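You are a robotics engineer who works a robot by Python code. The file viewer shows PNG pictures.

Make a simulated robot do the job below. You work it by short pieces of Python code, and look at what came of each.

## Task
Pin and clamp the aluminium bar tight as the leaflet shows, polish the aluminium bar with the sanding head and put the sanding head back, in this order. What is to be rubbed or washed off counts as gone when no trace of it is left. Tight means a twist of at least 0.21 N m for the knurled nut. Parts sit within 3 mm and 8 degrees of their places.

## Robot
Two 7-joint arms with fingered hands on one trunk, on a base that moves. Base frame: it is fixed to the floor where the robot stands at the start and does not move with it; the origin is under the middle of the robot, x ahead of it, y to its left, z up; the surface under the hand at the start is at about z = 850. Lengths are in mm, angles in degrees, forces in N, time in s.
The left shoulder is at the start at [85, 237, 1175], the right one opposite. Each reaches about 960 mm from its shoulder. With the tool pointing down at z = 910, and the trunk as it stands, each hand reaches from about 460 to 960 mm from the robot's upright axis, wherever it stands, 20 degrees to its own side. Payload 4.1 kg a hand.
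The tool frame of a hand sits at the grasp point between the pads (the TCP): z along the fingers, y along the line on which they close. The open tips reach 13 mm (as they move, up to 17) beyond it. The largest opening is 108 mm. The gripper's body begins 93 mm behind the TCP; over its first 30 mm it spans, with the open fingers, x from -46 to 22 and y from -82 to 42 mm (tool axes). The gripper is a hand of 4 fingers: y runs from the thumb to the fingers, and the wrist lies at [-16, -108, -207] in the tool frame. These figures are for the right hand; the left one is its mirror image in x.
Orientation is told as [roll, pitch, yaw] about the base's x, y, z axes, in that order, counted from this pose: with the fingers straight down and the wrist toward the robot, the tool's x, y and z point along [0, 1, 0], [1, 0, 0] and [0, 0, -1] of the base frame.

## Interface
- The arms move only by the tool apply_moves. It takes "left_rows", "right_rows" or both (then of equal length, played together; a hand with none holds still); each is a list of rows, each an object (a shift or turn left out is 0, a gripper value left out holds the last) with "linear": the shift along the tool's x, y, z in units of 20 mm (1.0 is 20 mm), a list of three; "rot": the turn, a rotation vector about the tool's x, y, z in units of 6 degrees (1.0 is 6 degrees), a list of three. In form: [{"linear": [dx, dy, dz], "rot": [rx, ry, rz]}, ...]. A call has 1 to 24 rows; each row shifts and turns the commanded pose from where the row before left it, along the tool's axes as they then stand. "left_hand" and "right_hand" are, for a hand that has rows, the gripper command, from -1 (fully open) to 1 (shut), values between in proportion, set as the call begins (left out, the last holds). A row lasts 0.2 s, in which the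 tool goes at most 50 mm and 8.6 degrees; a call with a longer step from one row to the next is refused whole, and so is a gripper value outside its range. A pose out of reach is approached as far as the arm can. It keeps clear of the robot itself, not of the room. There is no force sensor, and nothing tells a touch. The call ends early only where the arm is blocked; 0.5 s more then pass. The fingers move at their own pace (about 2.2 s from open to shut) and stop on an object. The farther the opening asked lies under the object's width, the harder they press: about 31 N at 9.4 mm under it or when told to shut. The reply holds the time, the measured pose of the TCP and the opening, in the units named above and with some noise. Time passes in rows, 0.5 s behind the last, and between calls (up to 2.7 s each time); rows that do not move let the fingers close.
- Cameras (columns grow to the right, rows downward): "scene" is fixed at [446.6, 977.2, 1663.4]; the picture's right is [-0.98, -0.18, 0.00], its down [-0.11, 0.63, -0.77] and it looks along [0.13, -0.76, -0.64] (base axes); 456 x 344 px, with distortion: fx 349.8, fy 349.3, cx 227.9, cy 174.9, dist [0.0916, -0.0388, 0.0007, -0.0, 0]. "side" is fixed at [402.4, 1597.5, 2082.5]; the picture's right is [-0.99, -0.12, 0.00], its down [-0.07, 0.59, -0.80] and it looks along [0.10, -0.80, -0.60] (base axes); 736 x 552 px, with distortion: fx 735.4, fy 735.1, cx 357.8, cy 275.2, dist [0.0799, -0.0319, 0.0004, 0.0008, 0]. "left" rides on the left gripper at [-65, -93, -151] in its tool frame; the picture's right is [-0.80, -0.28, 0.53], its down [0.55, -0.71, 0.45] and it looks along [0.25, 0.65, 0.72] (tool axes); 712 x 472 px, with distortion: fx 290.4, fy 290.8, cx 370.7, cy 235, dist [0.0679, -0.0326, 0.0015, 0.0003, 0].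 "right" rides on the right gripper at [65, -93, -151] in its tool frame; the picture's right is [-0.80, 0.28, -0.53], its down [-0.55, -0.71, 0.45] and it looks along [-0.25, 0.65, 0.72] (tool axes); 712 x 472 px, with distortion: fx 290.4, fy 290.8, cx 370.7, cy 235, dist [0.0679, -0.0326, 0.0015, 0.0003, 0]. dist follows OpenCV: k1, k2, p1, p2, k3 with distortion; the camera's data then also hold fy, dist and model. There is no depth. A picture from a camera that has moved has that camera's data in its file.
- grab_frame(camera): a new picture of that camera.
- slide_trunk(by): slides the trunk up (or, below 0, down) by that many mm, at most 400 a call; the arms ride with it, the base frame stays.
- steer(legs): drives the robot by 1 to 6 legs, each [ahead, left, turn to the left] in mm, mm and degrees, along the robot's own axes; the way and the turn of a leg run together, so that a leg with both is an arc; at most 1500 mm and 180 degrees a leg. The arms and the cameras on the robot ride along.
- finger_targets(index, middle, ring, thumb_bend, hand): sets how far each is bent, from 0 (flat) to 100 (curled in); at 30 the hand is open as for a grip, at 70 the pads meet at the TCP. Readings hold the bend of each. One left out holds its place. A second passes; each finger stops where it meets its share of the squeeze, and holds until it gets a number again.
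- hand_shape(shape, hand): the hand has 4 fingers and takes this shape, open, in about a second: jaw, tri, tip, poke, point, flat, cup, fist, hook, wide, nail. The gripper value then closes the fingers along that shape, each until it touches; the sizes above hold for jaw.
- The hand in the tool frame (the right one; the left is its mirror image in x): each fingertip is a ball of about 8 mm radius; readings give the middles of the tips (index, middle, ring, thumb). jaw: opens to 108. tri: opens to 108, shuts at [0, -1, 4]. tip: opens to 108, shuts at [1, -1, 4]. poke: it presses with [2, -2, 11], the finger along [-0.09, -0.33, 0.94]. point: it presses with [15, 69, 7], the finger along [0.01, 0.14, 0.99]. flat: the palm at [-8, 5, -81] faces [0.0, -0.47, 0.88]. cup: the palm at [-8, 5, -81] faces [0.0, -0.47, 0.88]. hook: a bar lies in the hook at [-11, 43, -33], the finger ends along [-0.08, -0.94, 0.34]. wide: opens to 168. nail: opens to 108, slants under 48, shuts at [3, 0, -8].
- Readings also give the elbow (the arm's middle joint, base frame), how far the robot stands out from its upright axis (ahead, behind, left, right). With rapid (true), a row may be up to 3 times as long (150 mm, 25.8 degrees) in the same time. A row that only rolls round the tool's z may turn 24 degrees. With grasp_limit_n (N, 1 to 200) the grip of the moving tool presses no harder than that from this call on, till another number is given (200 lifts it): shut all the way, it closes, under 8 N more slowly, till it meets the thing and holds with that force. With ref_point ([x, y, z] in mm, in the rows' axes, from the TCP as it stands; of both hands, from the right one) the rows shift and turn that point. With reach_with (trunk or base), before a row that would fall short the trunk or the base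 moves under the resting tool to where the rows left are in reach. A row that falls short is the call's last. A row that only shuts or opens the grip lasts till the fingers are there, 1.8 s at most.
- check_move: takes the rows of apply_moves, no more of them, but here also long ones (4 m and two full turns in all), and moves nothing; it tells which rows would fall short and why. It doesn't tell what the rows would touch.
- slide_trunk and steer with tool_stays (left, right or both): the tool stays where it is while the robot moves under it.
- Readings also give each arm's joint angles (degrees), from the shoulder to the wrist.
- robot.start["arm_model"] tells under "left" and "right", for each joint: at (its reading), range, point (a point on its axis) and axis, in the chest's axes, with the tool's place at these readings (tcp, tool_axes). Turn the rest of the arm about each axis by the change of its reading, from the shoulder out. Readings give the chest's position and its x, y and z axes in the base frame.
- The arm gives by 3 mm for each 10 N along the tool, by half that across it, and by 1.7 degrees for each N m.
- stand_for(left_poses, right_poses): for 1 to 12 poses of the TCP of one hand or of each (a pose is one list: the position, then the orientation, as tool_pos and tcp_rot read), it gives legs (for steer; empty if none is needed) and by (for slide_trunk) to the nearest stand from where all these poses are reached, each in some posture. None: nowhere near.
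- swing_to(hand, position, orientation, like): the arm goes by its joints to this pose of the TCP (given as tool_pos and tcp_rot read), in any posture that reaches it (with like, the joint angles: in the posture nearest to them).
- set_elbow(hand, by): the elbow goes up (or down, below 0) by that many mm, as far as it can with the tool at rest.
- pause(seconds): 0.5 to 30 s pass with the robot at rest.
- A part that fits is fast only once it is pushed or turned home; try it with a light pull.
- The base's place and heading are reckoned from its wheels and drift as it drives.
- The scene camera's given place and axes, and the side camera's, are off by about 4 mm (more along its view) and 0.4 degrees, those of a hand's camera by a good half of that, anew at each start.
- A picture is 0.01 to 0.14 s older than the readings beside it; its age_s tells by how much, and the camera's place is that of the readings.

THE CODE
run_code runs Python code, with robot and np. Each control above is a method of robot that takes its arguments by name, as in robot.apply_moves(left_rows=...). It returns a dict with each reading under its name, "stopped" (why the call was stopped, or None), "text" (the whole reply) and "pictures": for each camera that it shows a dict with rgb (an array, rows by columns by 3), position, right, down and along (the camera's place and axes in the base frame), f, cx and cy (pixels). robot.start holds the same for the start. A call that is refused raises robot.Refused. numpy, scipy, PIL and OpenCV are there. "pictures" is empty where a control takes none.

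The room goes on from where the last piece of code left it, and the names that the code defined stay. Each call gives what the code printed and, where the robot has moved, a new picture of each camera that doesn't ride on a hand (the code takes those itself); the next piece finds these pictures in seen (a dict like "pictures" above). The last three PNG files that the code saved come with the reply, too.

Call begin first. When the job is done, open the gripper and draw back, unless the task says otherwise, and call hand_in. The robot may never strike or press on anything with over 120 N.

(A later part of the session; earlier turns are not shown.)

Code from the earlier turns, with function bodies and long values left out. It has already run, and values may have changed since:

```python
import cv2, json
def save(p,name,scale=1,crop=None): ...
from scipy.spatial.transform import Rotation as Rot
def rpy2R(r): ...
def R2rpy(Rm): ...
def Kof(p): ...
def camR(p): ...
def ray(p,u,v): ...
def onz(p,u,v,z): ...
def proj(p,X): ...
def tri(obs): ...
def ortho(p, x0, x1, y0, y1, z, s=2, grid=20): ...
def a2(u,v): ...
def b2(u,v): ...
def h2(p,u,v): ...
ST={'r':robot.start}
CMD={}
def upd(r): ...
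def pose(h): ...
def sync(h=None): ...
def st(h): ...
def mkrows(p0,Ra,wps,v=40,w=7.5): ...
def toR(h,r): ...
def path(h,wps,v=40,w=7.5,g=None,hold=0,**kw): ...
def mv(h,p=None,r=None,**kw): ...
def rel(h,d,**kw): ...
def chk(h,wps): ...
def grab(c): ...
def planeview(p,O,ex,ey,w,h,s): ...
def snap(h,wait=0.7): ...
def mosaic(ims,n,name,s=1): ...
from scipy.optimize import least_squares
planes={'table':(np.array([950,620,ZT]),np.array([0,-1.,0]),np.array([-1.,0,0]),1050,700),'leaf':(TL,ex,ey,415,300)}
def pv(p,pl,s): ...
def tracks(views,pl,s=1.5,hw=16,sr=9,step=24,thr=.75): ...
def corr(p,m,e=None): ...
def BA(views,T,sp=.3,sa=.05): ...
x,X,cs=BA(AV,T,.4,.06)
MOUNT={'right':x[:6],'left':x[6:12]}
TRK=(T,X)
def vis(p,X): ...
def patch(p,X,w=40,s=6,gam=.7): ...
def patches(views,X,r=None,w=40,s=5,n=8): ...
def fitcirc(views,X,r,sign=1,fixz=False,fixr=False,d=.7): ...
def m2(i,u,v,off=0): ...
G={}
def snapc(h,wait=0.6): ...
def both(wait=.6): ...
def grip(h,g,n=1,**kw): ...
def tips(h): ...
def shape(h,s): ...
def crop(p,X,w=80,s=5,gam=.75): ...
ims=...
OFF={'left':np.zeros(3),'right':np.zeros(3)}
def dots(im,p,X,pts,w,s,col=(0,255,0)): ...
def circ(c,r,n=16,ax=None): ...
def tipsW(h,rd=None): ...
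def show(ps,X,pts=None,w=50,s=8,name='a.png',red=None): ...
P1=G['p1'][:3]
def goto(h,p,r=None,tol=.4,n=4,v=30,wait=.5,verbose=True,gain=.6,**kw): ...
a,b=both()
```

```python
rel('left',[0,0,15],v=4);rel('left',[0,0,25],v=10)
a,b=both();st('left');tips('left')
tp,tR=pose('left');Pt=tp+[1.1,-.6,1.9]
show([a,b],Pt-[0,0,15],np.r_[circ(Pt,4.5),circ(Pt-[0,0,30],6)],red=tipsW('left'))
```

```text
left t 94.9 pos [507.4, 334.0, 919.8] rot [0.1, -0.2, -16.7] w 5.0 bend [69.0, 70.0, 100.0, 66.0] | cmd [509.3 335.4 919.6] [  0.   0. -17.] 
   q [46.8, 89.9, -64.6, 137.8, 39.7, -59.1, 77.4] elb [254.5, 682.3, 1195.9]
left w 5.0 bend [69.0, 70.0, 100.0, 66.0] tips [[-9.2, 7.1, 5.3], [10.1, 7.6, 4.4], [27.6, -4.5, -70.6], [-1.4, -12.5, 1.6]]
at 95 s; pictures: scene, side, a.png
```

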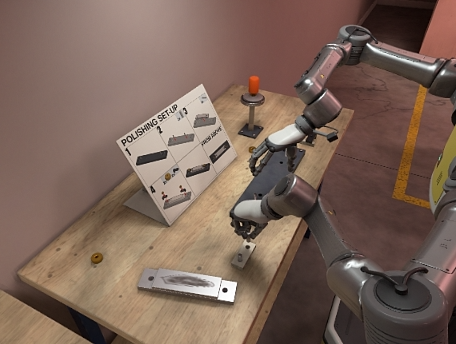

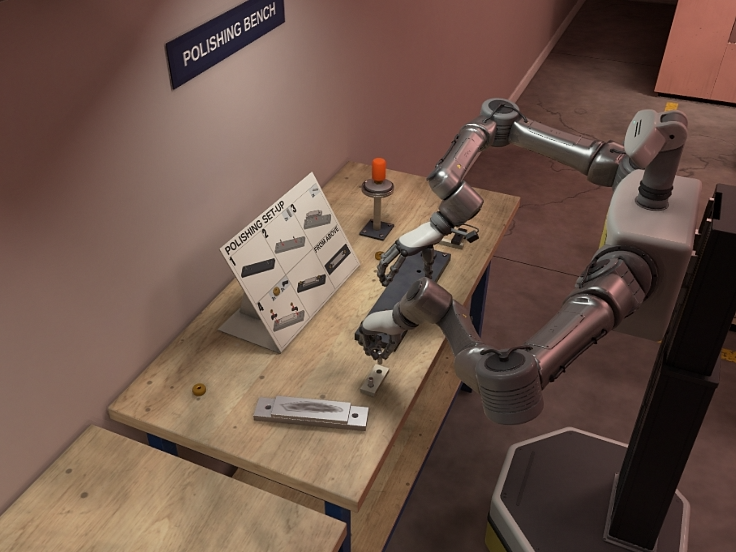

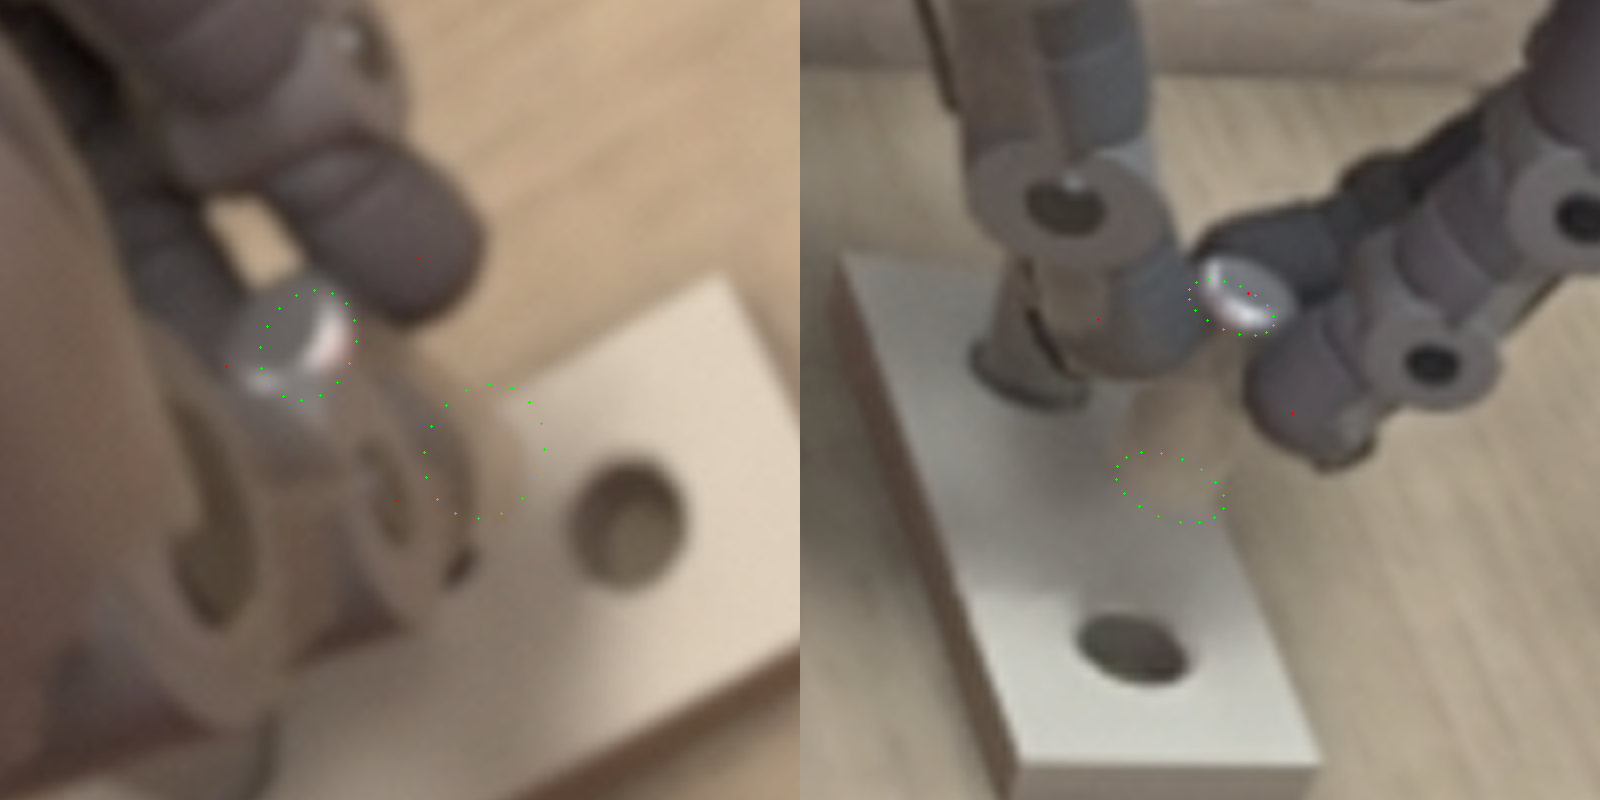

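```python
HL=G['hL'][:3].copy();HR=G['hR'][:3].copy()
mv('right',[450,-80,950],[0,-15,20])
rel('left',[0,0,45],v=20)
mv('left',[HL[0],HL[1]+1,965],v=25)
mv('left',[HL[0],HL[1]+1,915],v=15)
a,b=both();st('left');tips('left');st('right')
tp,tR=pose('left');Pt=tp+[1.1,-.6,1.9]
show([a,b],Pt-[0,0,20],np.r_[circ(Pt,4.5),circ(Pt-[0,0,30],6),circ(HL,6.7)],red=tipsW('left'));save(b,'b.png',2)
```

```text
left t 103.4 pos [495.6, 119.5, 916.4] rot [0.0, 0.0, -16.9] w 3.8 bend [70.0, 70.0, 100.0, 67.0] | cmd [495.4 121.2 915. ] [  0.   0. -17.] 
   q [63.1, 55.2, -71.2, 131.0, 38.2, -86.5, 89.6] elb [395.4, 511.7, 1109.3]
left w 3.8 bend [70.0, 70.0, 100.0, 67.0] tips [[-9.8, 5.6, 3.7], [10.1, 7.6, 4.4], [27.6, -4.5, -70.6], [-1.3, -11.8, 2.8]]
right t 103.4 pos [452.3, -80.8, 949.6] rot [-0.1, -15.0, 20.0] w 108.0 bend [30.0, 30.0, 30.0, 30.0] | cmd [450. -80. 950.] [ -0. -15.  20.] 
   q [81.4, 61.5, -79.5, 113.9, -127.9, 40.3, -126.3] elb [120.8, -411.5, 1216.9]
at 103 s; pictures: scene, side, a.png, b.png
```

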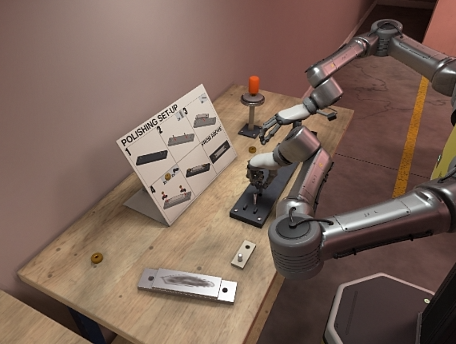

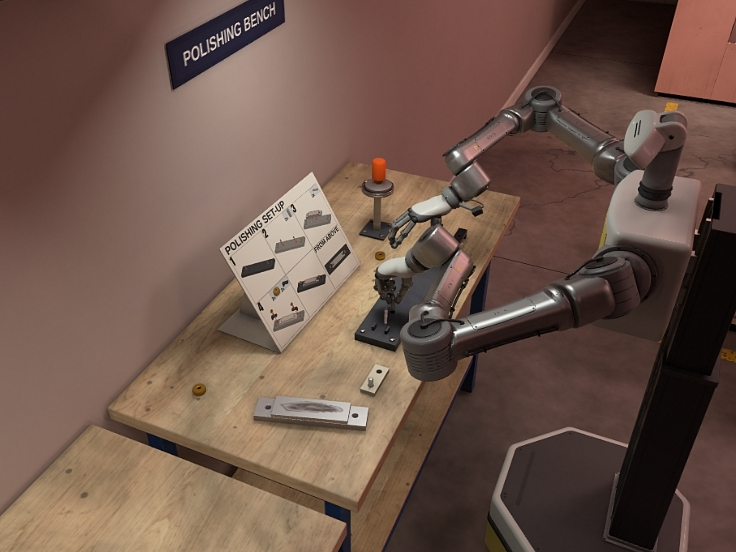

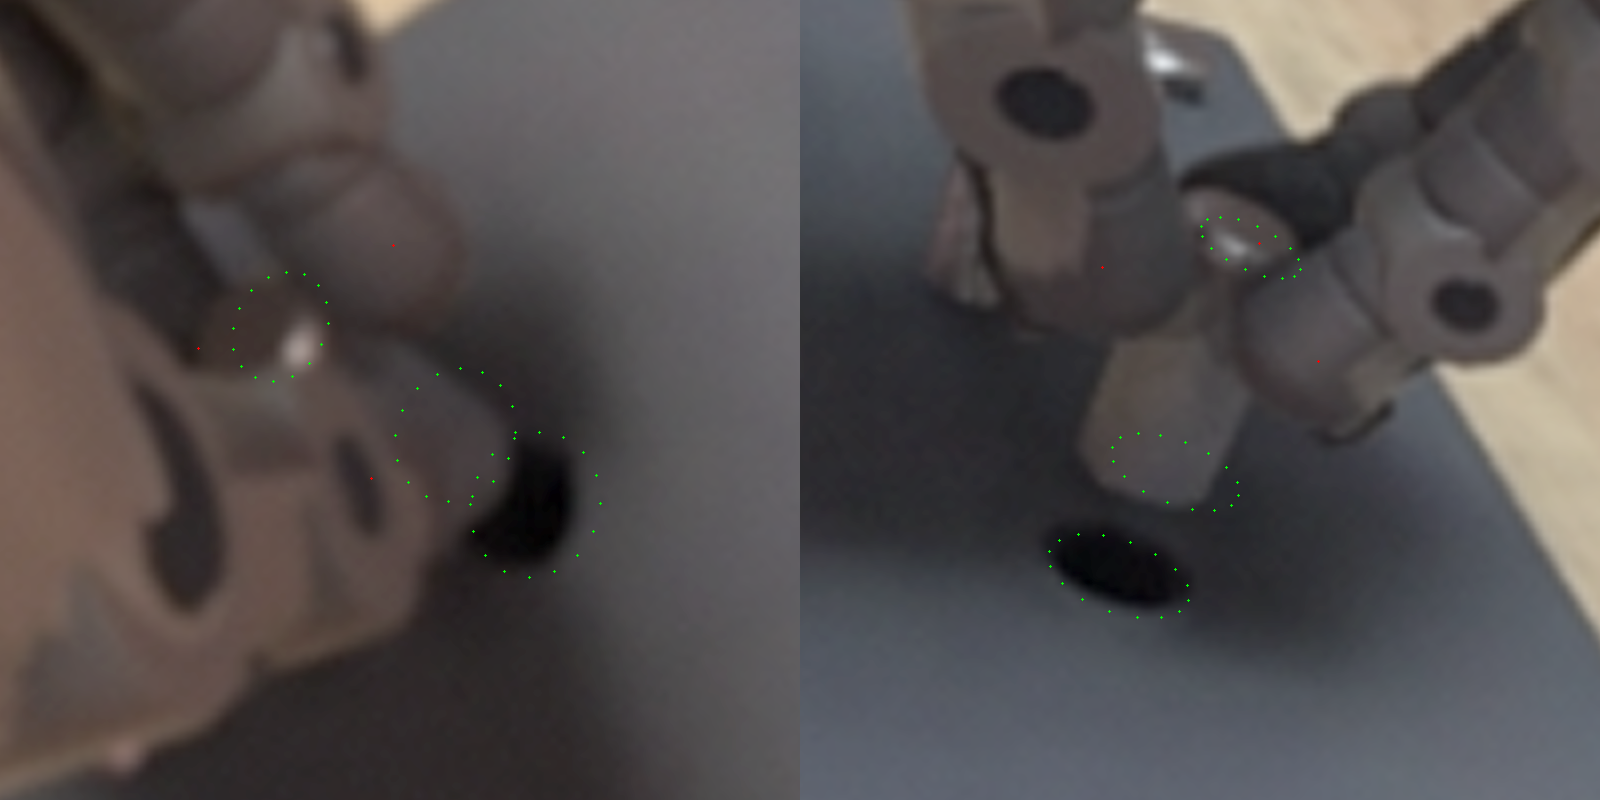

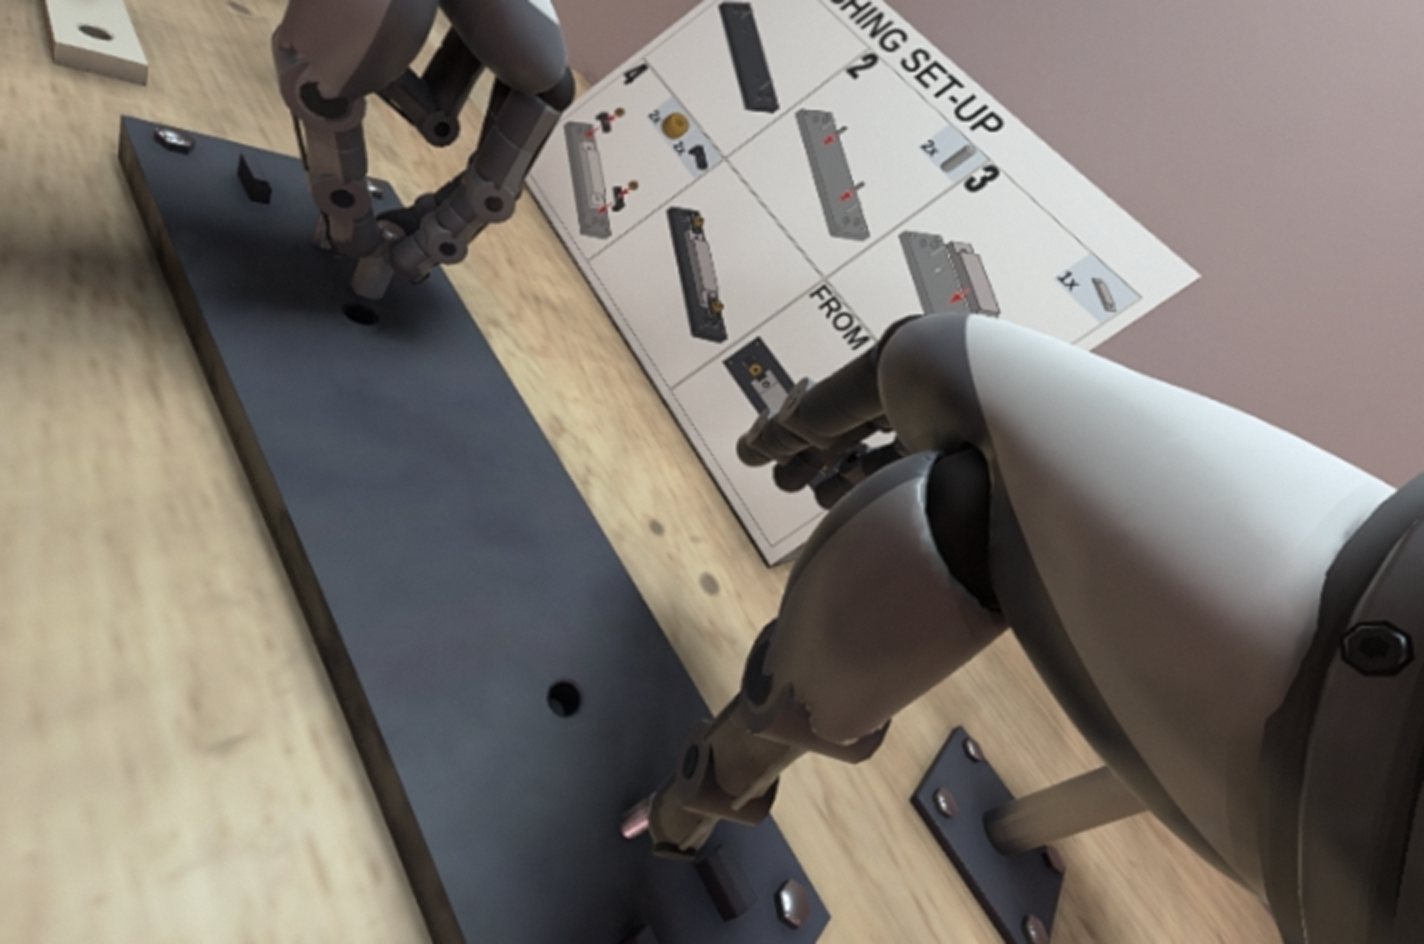

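```python
def projf(p,P):
    Xc=(P-np.array(p['position']))@camR(p).T
    x=Xc[...,0]/Xc[...,2];y=Xc[...,1]/Xc[...,2];r2=x*x+y*y;k1,k2,p1,p2,k3=p['dist'];f=1+k1*r2+k2*r2**2
    u=(x*f+2*p1*x*y+p2*(r2+2*x*x))*p['f']+p['cx'];v=(y*f+p1*(r2+2*y*y)+2*p2*x*y)*p['fy']+p['cy']
    bad=(Xc[...,2]<=0)|(r2>2.6);u=np.where(bad,-99,u);v=np.where(bad,-99,v);return u.astype('f4'),v.astype('f4')
def gray(p):
    if 'gray' not in p: p['gray']=cv2.cvtColor(p['rgb'],cv2.COLOR_RGB2GRAY).astype('f4')
    return p['gray']
def rpatch(p,X,pl,hw,s=1.5):
    _,e1,e2,_,_=planes[pl];k=np.arange(-hw-8,hw+9)/s
    u,v=projf(p,X+k[None,:,None]*e1+k[:,None,None]*e2)
    if u[8:-8,8:-8].min()<0 or v[8:-8,8:-8].min()<0 or u[8:-8,8:-8].max()>p['rgb'].shape[1]-1 or v[8:-8,8:-8].max()>p['rgb'].shape[0]-1: return None
    g=cv2.remap(gray(p),u,v,cv2.INTER_CUBIC,borderMode=cv2.BORDER_REPLICATE)
    return (cv2.GaussianBlur(g,(0,0),1.)/(cv2.GaussianBlur(g,(0,0),5)+1)-1)[8:-8,8:-8]
MAP=[]
for t,Xk in zip(*TRK):
    if t[2]=='table' and abs(Xk[2]-851)>1.5: continue
    ids=[o[0] for o in t[1]];ids.sort(key=lambda i:np.linalg.norm(cs[i]['position']-Xk)*(1 if i<9 else 1.5))
    tp_=rpatch(cs[ids[0]],Xk,t[2],16)
    if tp_ is not None: MAP.append((Xk,t[2],tp_))
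def loc(p,sr=8,verbose=True,sp=1.5,sa=.2):
    XX=[];UV=[]
    for Xk,pl,tp_ in MAP:
        if not vis(p,Xk): continue
        g=rpatch(p,Xk,pl,16+sr)
        if g is None: continue
        m=cv2.matchTemplate(g,tp_,cv2.TM_CCOEFF_NORMED);a,b=np.unravel_index(m.argmax(),m.shape)
        if m[a,b]<.72 or min(a,b)==0 or max(a,b)==2*sr: continue
        da=.5*(m[a-1,b]-m[a+1,b])/(m[a-1,b]-2*m[a,b]+m[a+1,b]);db=.5*(m[a,b-1]-m[a,b+1])/(m[a,b-1]-2*m[a,b]+m[a,b+1])
        _,e1,e2,_,_=planes[pl];XX.append(Xk);UV.append(proj(p,Xk+e1*(b+db-sr)/1.5+e2*(a+da-sr)/1.5))
    if len(XX)<8: print('loc: few',len(XX));return p
    XX=np.array(XX);UV=np.array(UV);z6=np.zeros(6)
    f=lambda e:np.r_[(proj(corr(p,z6,e),XX)-UV).ravel()/.3,e[:3]/sp,e[3:]/sa]
    s=least_squares(f,z6,loss='soft_l1');s=least_squares(f,s.x,loss='cauchy');q=corr(p,z6,s.x)
    if 'tp' in p:
        dR=Rot.from_rotvec(s.x[3:],degrees=True).as_matrix().T
        q['tp']=q['position']+dR@(p['tp']-p['position']);q['tR']=dR@p['tR']
    if verbose: print('loc',p.get('hand'),len(XX),'res',np.median(np.abs(s.fun[:-6])*.3).round(2),s.x.round(2).tolist(),'tcp',q.get('tp'),R2rpy(q['tR']) if 'tR' in q else '')
    return q
def both(wait=.6): a=snapc('left',wait);b=snapc('right',0);return loc(a),loc(b)
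a=loc(a);b=loc(b)
def cpx(p,X,u,v,w=50,s=8): 
    c=proj(p,X);return (p,c[0]-w+u/s,c[1]-w+v/s)
def pinpts(top,bot):
    ax=top-bot;ax/=np.linalg.norm(ax);return np.r_[circ(top,4.5,16,ax),circ(bot+ax*2,6,24,ax),circ(bot,4.5,12,ax)]
C0=Pt-[0,0,20]
top=a['tp']+[0,0,2];bot=top-[0,0,32]
show([a,b],C0,np.r_[pinpts(top,bot),circ(HL,6.7)],w=40,s=10)
print(C0,top)
```

```text
loc left 109 res 0.12 [-0.54, -1.6, 0.29, -0.13, -0.12, 0.04] tcp [494.8 118.2 916.5] [  0.1   0.2 -16.9]
loc right 162 res 0.11 [0.89, -0.33, -0.3, -0.02, 0.01, -0.04] tcp [453.2 -81.  949.3] [ -0.1 -15.   20. ]
[496.7 118.9 898.3] [494.8 118.2 918.5]
at 103 s; pictures: a.png
```

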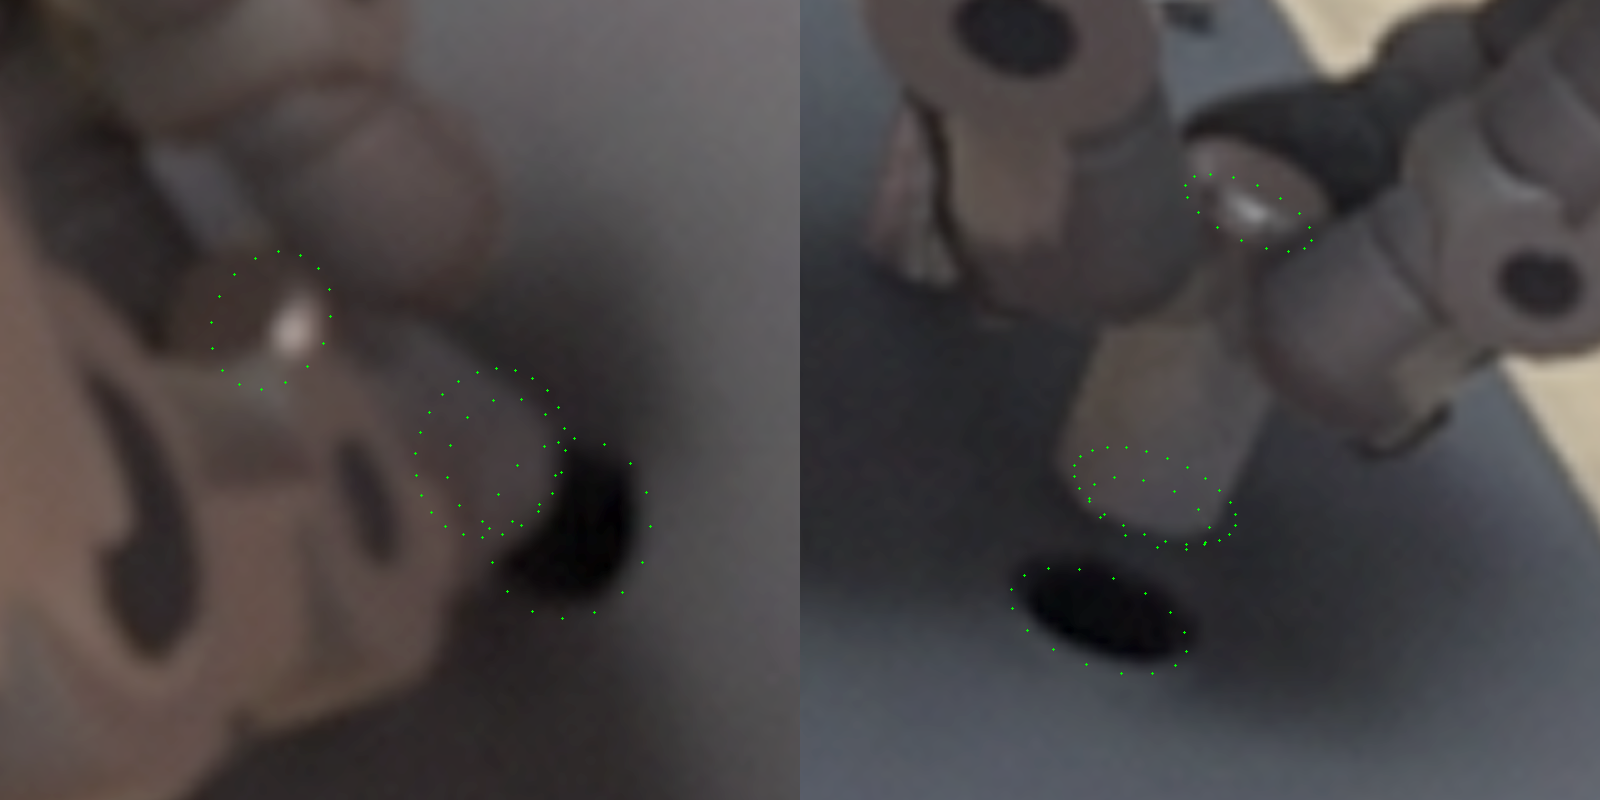

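```python
c=lambda p,u,v:cpx(p,C0,u,v,40,10)
top,e=tri([c(a,243,318),c(b,457,183)]);print(top,e)
b2_,e=tri([c(a,486,455),c(b,343,482)]);print(b2_,e)
print(onz(*c(b,308,608),872),onz(*c(b,308,608),872.5),tri([c(a,570,526),c(b,308,608)]))
ax=(top-b2_)/np.linalg.norm(top-b2_);print(ax*57.3,np.linalg.norm(top-b2_))
def enh(im):
    im=im.astype('f4');lo,hi=np.percentile(im,[1,90]);return np.clip((im-lo)/(hi-lo)*255,0,255).astype('u1')
def show(ps,X,pts=None,w=50,s=8,name='a.png',red=None,en=False):
    out=[]
    for p in ps:
        im=crop(p,X,w,s)
        if en: im=enh(im)
        if pts is not None: dots(im,p,X,pts,w,s)
        if red is not None: dots(im,p,X,red,w,s,(255,0,0))
        out.append(im)
    save(np.hstack(out),name)
show([a,b],C0,np.r_[pinpts(top,b2_-2*ax),circ(HL,6.7)],w=40,s=10,en=True)
```

```text
[495.  118.9 920.8] [0.3, 0.3]
[493.6 118.3 890.1] [0.2, 0.2]
[497.1 121.5 872. ] [496.7 121.  872.5] (array([494.6, 119.5, 874.2]), [0.4, 0.4])
[ 2.7  1.1 57.2] 30.752556105394024
at 103 s; pictures: a.png
```

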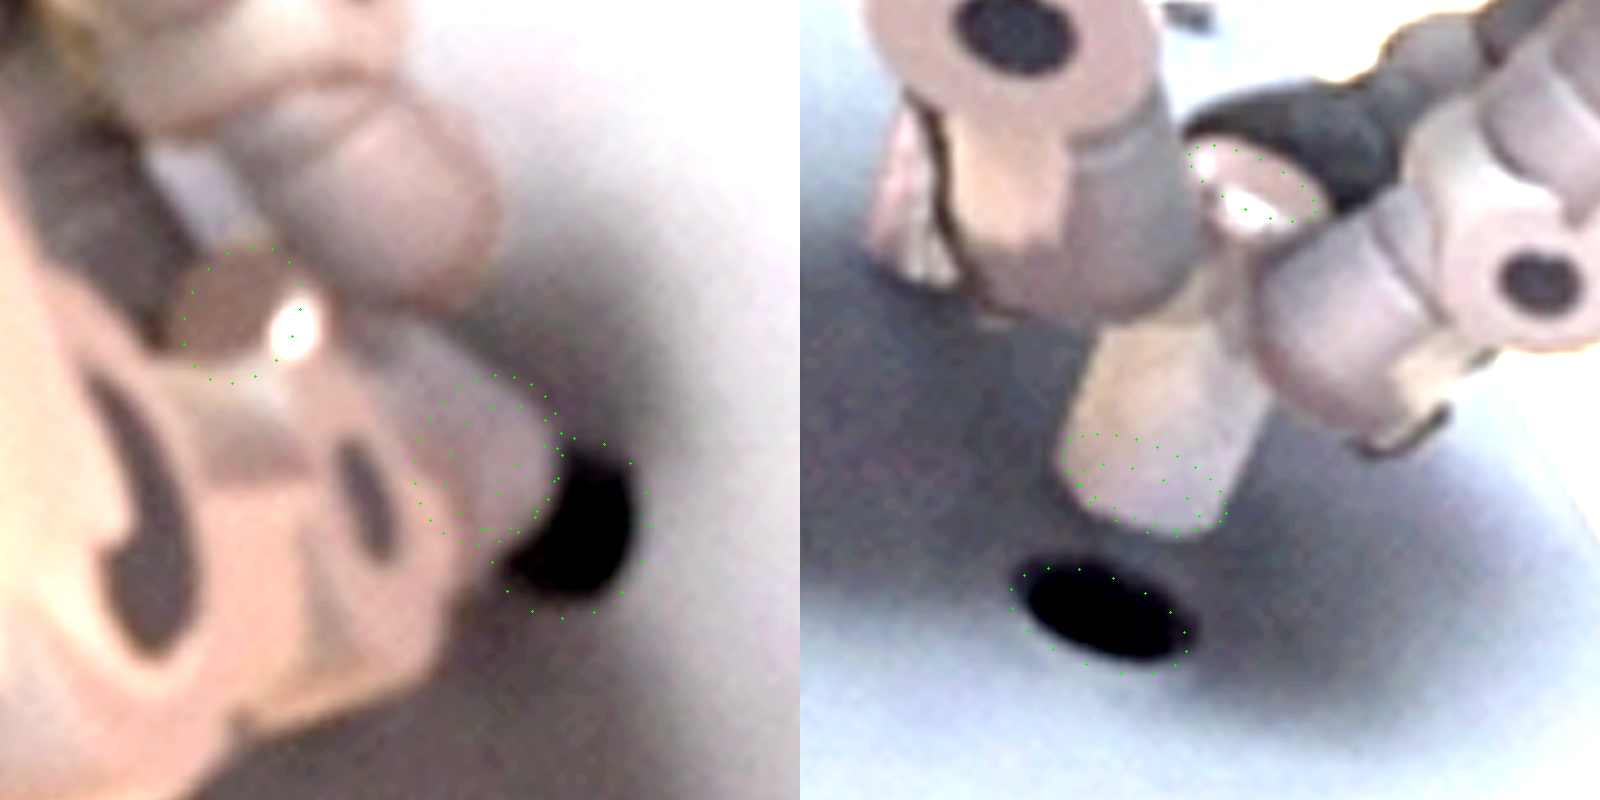

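```python
HL=np.array([495.6,120.0,873.]);HR=np.array([437.6,-67.0,873.])
def align(ax,to=(0,0,1.)):
    ax=np.array(ax)/np.linalg.norm(ax);v=np.cross(ax,to);s=np.linalg.norm(v)
    return Rot.from_rotvec(v/max(s,1e-9)*np.arcsin(min(s,1))).as_matrix()
def carry(h,tp,pt,target,dR=np.eye(3),**kw):
    # move so that point pt (held; tcp truly at tp) goes to target, turned by dR
    newtp=np.array(target)+dR@(tp-pt)
    return mv(h,CMD[h][0]+newtp-tp,dR@CMD[h][1],**kw)
def totool(p,X): return (np.array(X)-p['tp'])@p['tR']
def toworld(p,X): return p['tp']+np.array(X)@p['tR'].T
bot=b2_-2*ax
pinT=totool(a,np.array([top,bot]));print(pinT)
carry('left',a['tp'],bot,HL+[0,0,4],align(ax),v=5)
a,b=both();top,bot=toworld(a,pinT);print(top,bot);C0=HL+[0,0,15]
show([a,b],C0,pinpts(top,bot),red=circ(HL,6.7),w=40,s=10,en=True)
```

```text
[[ 0.8  0.  -4.3]
 [-0.3 -1.2 28.5]]
loc left 109 res 0.12 [0.98, -0.05, 0.86, 0.03, -0.06, 0.02] tcp [495.7 120.9 905.8] [  1.6  -2.2 -16.8]
loc right 161 res 0.09 [0.93, -0.34, -0.21, -0.02, -0.0, -0.04] tcp [453.  -80.6 949.4] [ -0.1 -15.   20. ]
[495.8 121.6 910.1] [495.8 121.4 877.4]
at 105 s; pictures: scene, side, a.png
```

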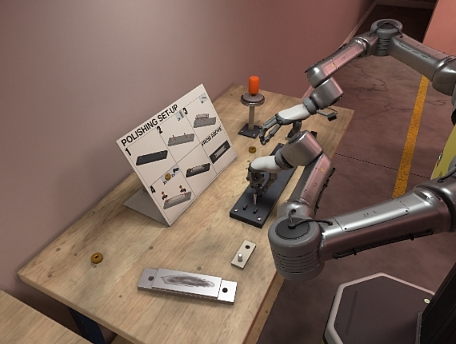

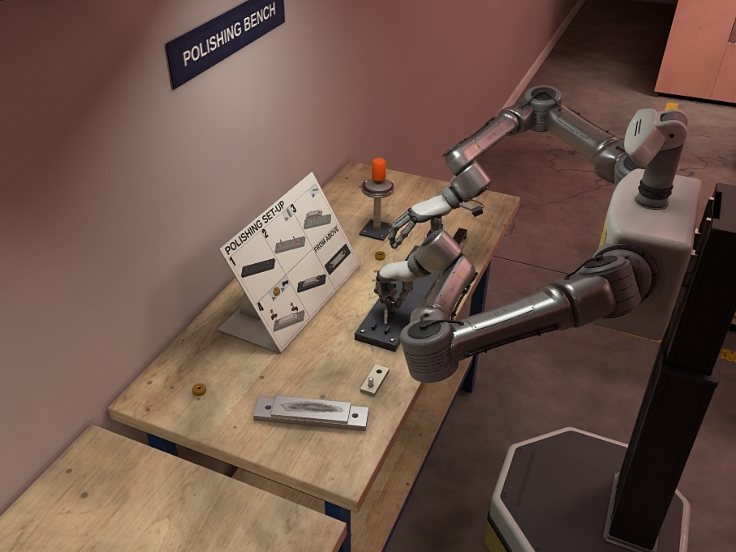

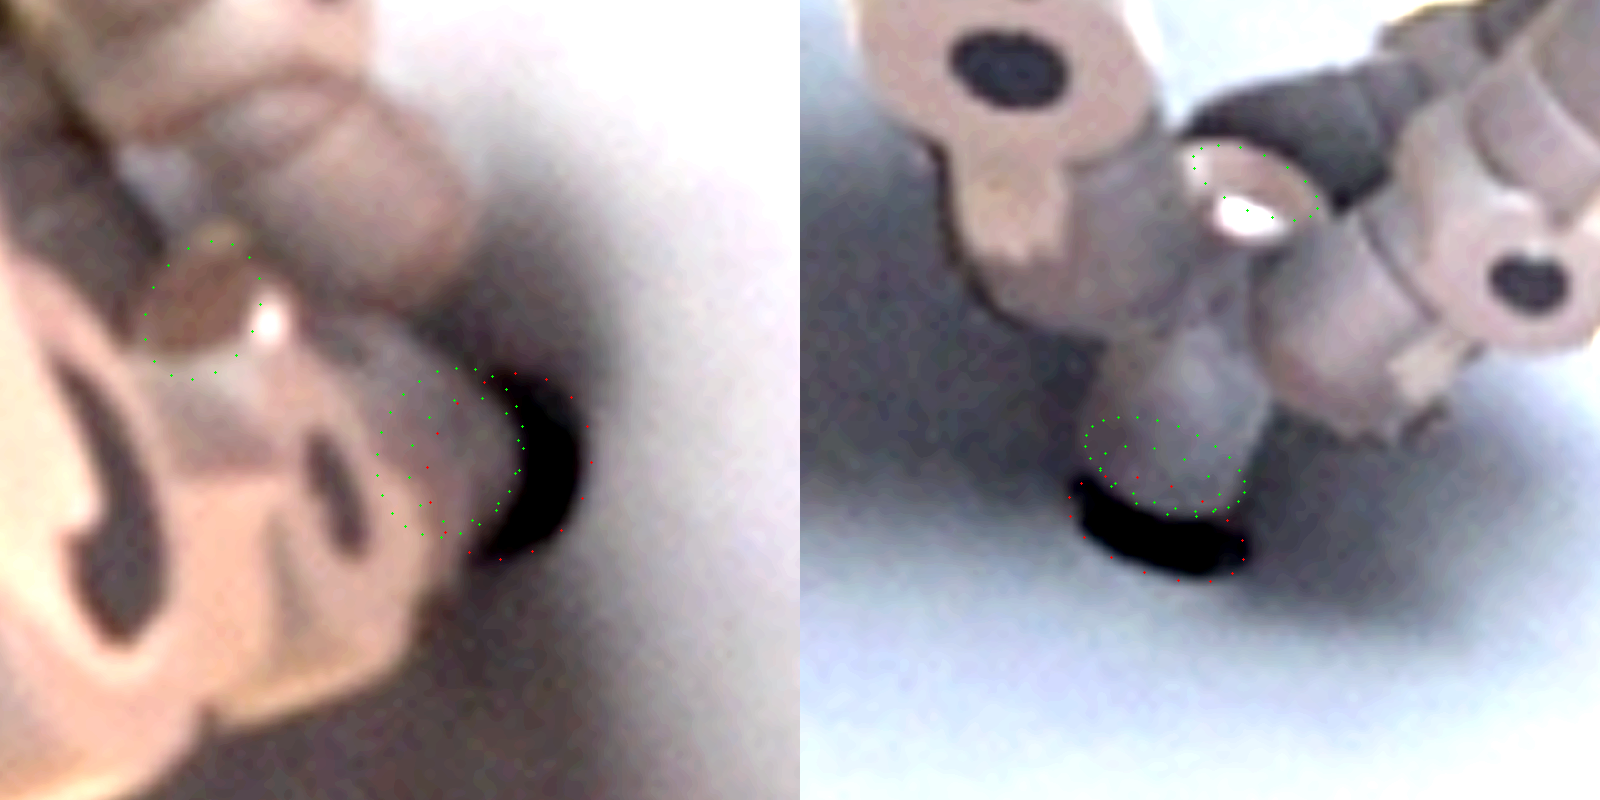

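```python
rel('left',[0,-1.4,-2],v=3)
a,b=both();top,bot=toworld(a,pinT);print(top,bot)
e=HL-bot;rel('left',[e[0]*.7,e[1]*.7,0]);rel('left',[0,0,-8],v=2)
a,b=both();top,bot=toworld(a,pinT);print(top,bot);tips('left')
show([a,b],C0,pinpts(top,bot),red=circ(HL,6.7),w=40,s=10,en=True)
```

```text
loc left 107 res 0.15 [0.81, -1.23, 1.4, -0.08, -0.09, -0.02] tcp [494.9 118.  906.2] [  1.6  -2.1 -16.8]
loc right 159 res 0.1 [0.93, -0.38, -0.45, -0.02, 0.03, -0.04] tcp [453.1 -80.6 949.2] [ -0.1 -15.   20. ]
[494.9 118.7 910.4] [494.9 118.5 877.7]
loc left 105 res 0.12 [-0.57, 0.43, 0.81, -0.03, -0.05, -0.02] tcp [494.1 121.  896.3] [  1.8  -2.1 -16.9]
loc right 157 res 0.1 [0.9, -0.3, -0.32, -0.02, 0.02, -0.04] tcp [453.1 -80.7 949.3] [ -0.1 -15.1  20. ]
[494.2 121.6 900.6] [494.1 121.5 867.9]
left w 2.8 bend [70.0, 70.0, 100.0, 67.0] tips [[-9.8, 5.6, 3.7], [10.1, 7.6, 4.4], [27.6, -4.5, -70.6], [-0.1, -11.6, 3.0]]
at 109 s; pictures: scene, side, a.png
```

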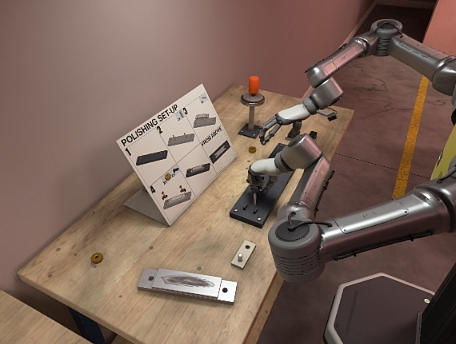

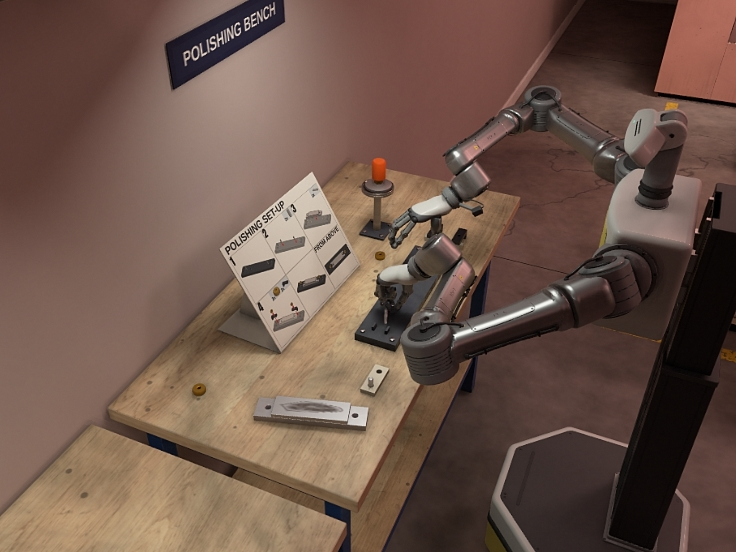

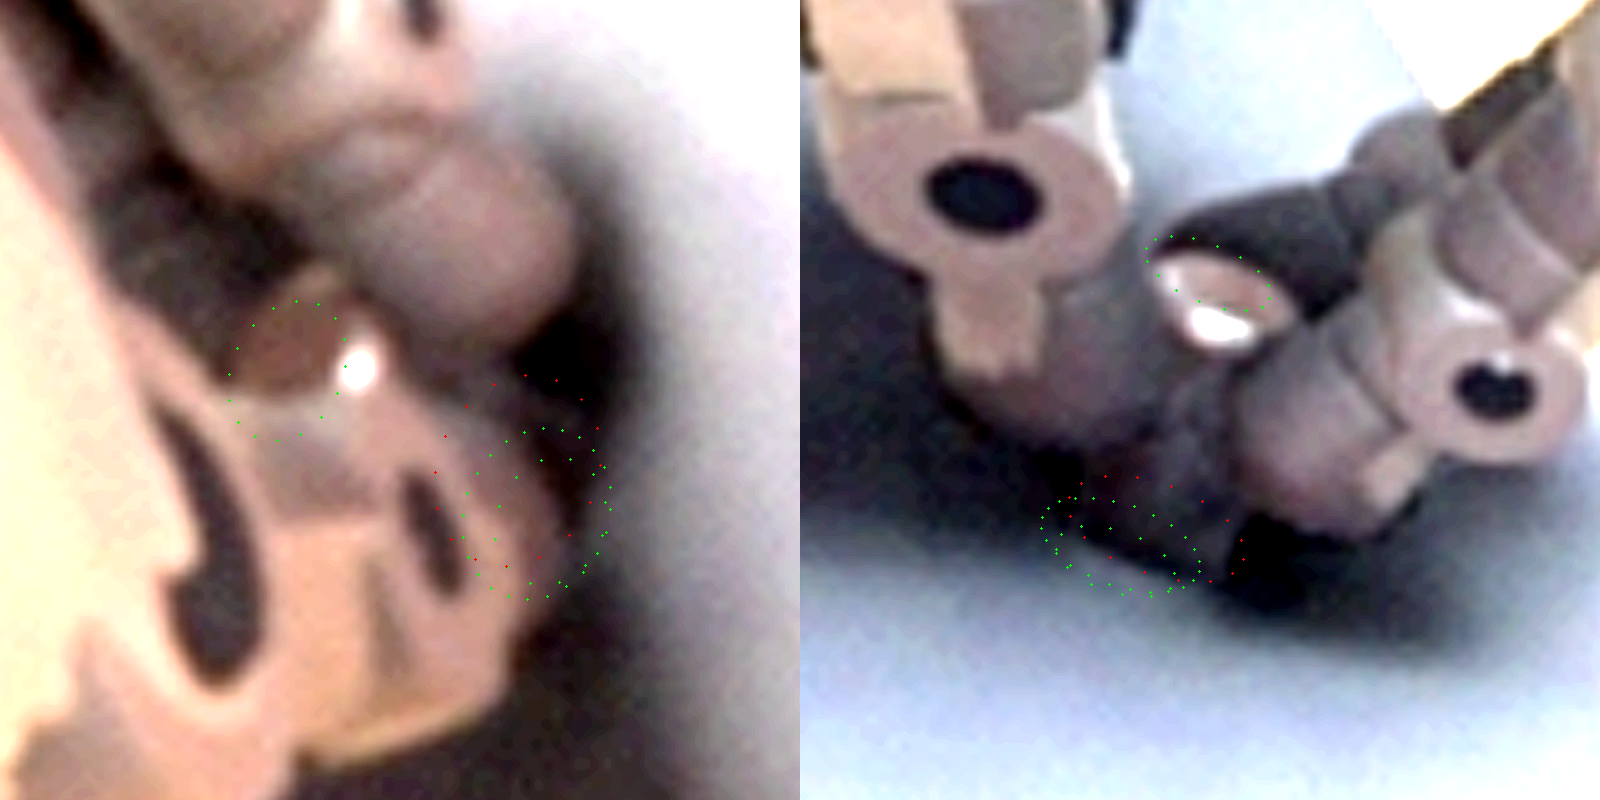

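```python
rel('left',[0.7,-0.7,-8],v=2)
a,b=both();top,bot=toworld(a,pinT);print(top,bot);tips('left')
grip('left',0.45,2);upd(robot.pause(seconds=.5));tips('left')
rel('left',[0,0,30],v=10)
a,b=both()
C0=HL+[0,0,10]
show([a,b],C0,circ(HL+[0,0,16],4.5),red=circ(HL,6.7),w=40,s=10,en=True)
```

```text
loc left 91 res 0.15 [-1.52, -1.26, 0.42, -0.03, -0.02, 0.07] tcp [493.3 118.5 887.1] [  1.7  -2.1 -17.1]
loc right 161 res 0.11 [0.96, -0.38, -0.35, -0.02, 0.01, -0.05] tcp [453.  -80.6 949.4] [ -0.1 -15.1  20.1]
[493.3 119.1 891.4] [493.3 119.  858.6]
left w 2.5 bend [70.0, 70.0, 100.0, 67.0] tips [[-8.7, 6.0, 3.5], [10.1, 7.6, 4.4], [27.6, -4.5, -70.6], [-0.1, -11.6, 3.0]]
left w 28.5 bend [59.0, 59.0, 95.0, 59.0] tips [[-9.6, 22.3, 4.9], [9.6, 22.7, 4.3], [26.1, -7.8, -59.8], [1.3, -23.6, 2.8]]
loc left 119 res 0.14 [0.67, -0.84, 0.84, -0.01, -0.03, 0.08] tcp [497.4 117.4 919.2] [  1.6  -2.1 -17.1]
loc right 161 res 0.1 [0.91, -0.32, -0.32, -0.01, 0.01, -0.03] tcp [453.  -80.6 949.3] [ -0.1 -15.   20. ]
at 115 s; pictures: scene, side, a.png
```

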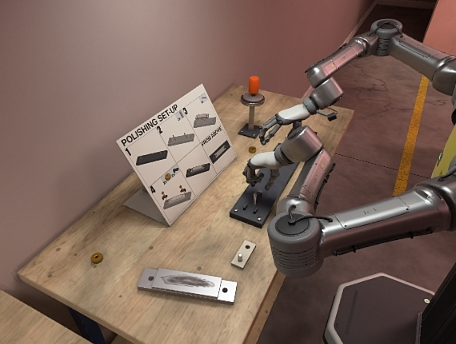

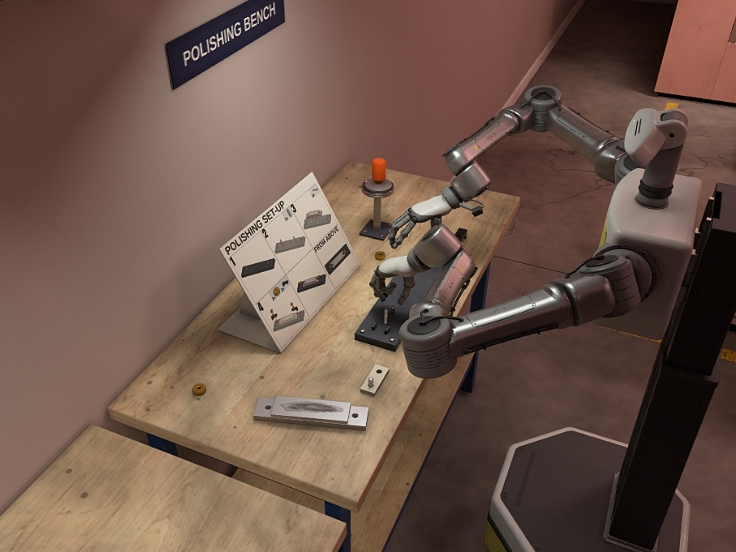

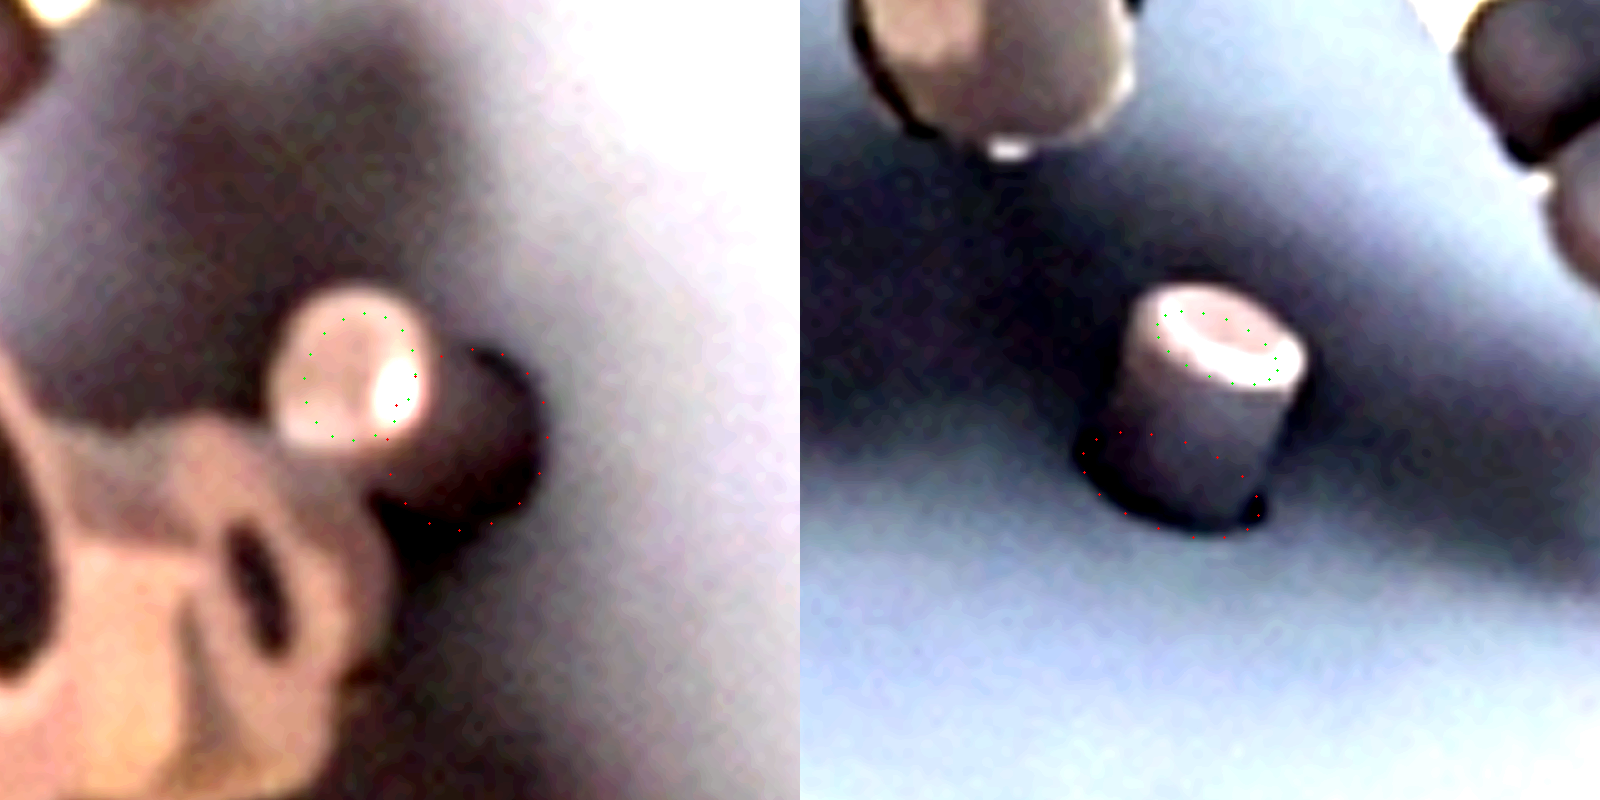

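```python
print('pin top',tri([c(a,345,368),c(b,424,322)]))
save(np.vstack([patches(cs,HR-[0,0,d],6.7) for d in (12,14,16,18)]),'a.png')
rel('left',[0,0,20])
def meas(h,wait=.6):
    p=loc(snapc(h,wait),verbose=False);return p
for d in [(0,0,0),(0,0,0),(0,0,-5),(0,0,-5),(0,0,-5),(0,0,-5),(1,0,0),(1,0,0),(-1,0,0),(-1,0,0),(0,1,0),(0,1,0),(0,-1,0),(0,-1,0),(0,0,5),(0,0,5)]:
    rel('left',d,v=5);p=meas('left');print(d,'true-cmd',p['tp']-CMD['left'][0],'read-cmd',pose('left')[0]-CMD['left'][0],ST['r']['left_joint angles'],ST['r']['chest position'])
```

```text
pin top (array([494.9, 119.7, 892.2]), [0.1, 0.1])
(0, 0, 0) true-cmd [-1.1 -2.9  1.4] read-cmd [-0.6 -1.8  1. ] [65.0, 55.3, -71.2, 132.2, 37.8, -88.9, 89.7] [-103.0, 157.8, 1168.8]
(0, 0, 0) true-cmd [-1.1 -2.9  1.4] read-cmd [-0.6 -1.8  1. ] [65.0, 55.3, -71.2, 132.2, 37.8, -88.9, 89.7] [-103.0, 157.8, 1168.8]
(0, 0, -5) true-cmd [-2.8 -2.2  3.4] read-cmd [-1.3 -1.7  2.9] [64.4, 55.1, -71.6, 132.1, 37.1, -88.8, 89.8] [-103.0, 157.8, 1168.8]
(0, 0, -5) true-cmd [ 0.6 -1.2  1.8] read-cmd [-1.1 -1.1  2. ] [63.9, 55.0, -71.9, 131.9, 36.3, -88.6, 89.9] [-103.0, 157.8, 1168.8]
(0, 0, -5) true-cmd [-0.6 -2.3  4. ] read-cmd [-1.4 -2.3  3.5] [63.5, 54.7, -72.2, 131.6, 35.6, -88.4, 89.9] [-103.0, 157.8, 1168.8]
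(0, 0, -5) true-cmd [ 0.2 -1.5  3.2] read-cmd [ 0.1 -1.8  2.3] [63.0, 54.5, -72.4, 131.2, 34.9, -88.0, 89.8] [-103.0, 157.8, 1168.8]
(1, 0, 0) true-cmd [-0.7 -2.8  3.4] read-cmd [-1.7 -2.   3. ] [63.0, 54.5, -72.4, 131.1, 35.0, -87.9, 89.7] [-103.0, 157.8, 1168.8]
(1, 0, 0) true-cmd [-1.8 -2.9  1.7] read-cmd [-1.8 -2.4  1.7] [62.9, 54.5, -72.4, 130.9, 34.9, -87.7, 89.6] [-103.0, 157.9, 1168.8]
(-1, 0, 0) true-cmd [-0.5 -1.3  3.4] read-cmd [-0.6 -1.4  2.3] [62.9, 54.5, -72.4, 131.1, 34.8, -87.9, 89.7] [-103.0, 157.8, 1168.8]
(-1, 0, 0) true-cmd [-0.3 -1.4  2.7] read-cmd [-1.4 -1.5  1.9] [62.9, 54.4, -72.4, 131.2, 34.8, -88.1, 89.9] [-103.0, 157.8, 1168.8]
(0, 1, 0) true-cmd [-0.5 -2.6  2.6] read-cmd [-1.1 -2.3  1.3] [62.7, 54.5, -72.5, 131.3, 34.7, -88.0, 89.9] [-103.0, 157.8, 1168.8]
(0, 1, 0) true-cmd [ 0.4 -4.   1.8] read-cmd [-0.6 -2.6  2. ] [62.7, 54.6, -72.5, 131.4, 34.7, -88.0, 89.8] [-103.0, 157.8, 1168.8]
(0, -1, 0) true-cmd [-0.7 -2.6  0.2] read-cmd [-0.6 -2.6 -0. ] [62.7, 54.5, -72.5, 131.3, 34.6, -88.0, 89.9] [-103.0, 157.8, 1168.8]
(0, -1, 0) true-cmd [-1.8 -1.4  1.6] read-cmd [-1.8 -1.3  1. ] [62.8, 54.4, -72.5, 131.2, 34.7, -88.0, 89.9] [-103.0, 157.8, 1168.8]
(0, 0, 5) true-cmd [ 0.3 -3.1  1.5] read-cmd [-1.  -1.8  2.2] [63.2, 54.6, -72.0, 131.5, 35.4, -88.4, 89.8] [-103.0, 157.8, 1168.8]
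(0, 0, 5) true-cmd [-2.3 -3.   2.2] read-cmd [-2.4 -2.4  2. ] [63.6, 54.7, -71.6, 131.8, 36.2, -88.7, 89.7] [-103.0, 157.8, 1168.8]
at 133 s; pictures: scene, side, a.png
```

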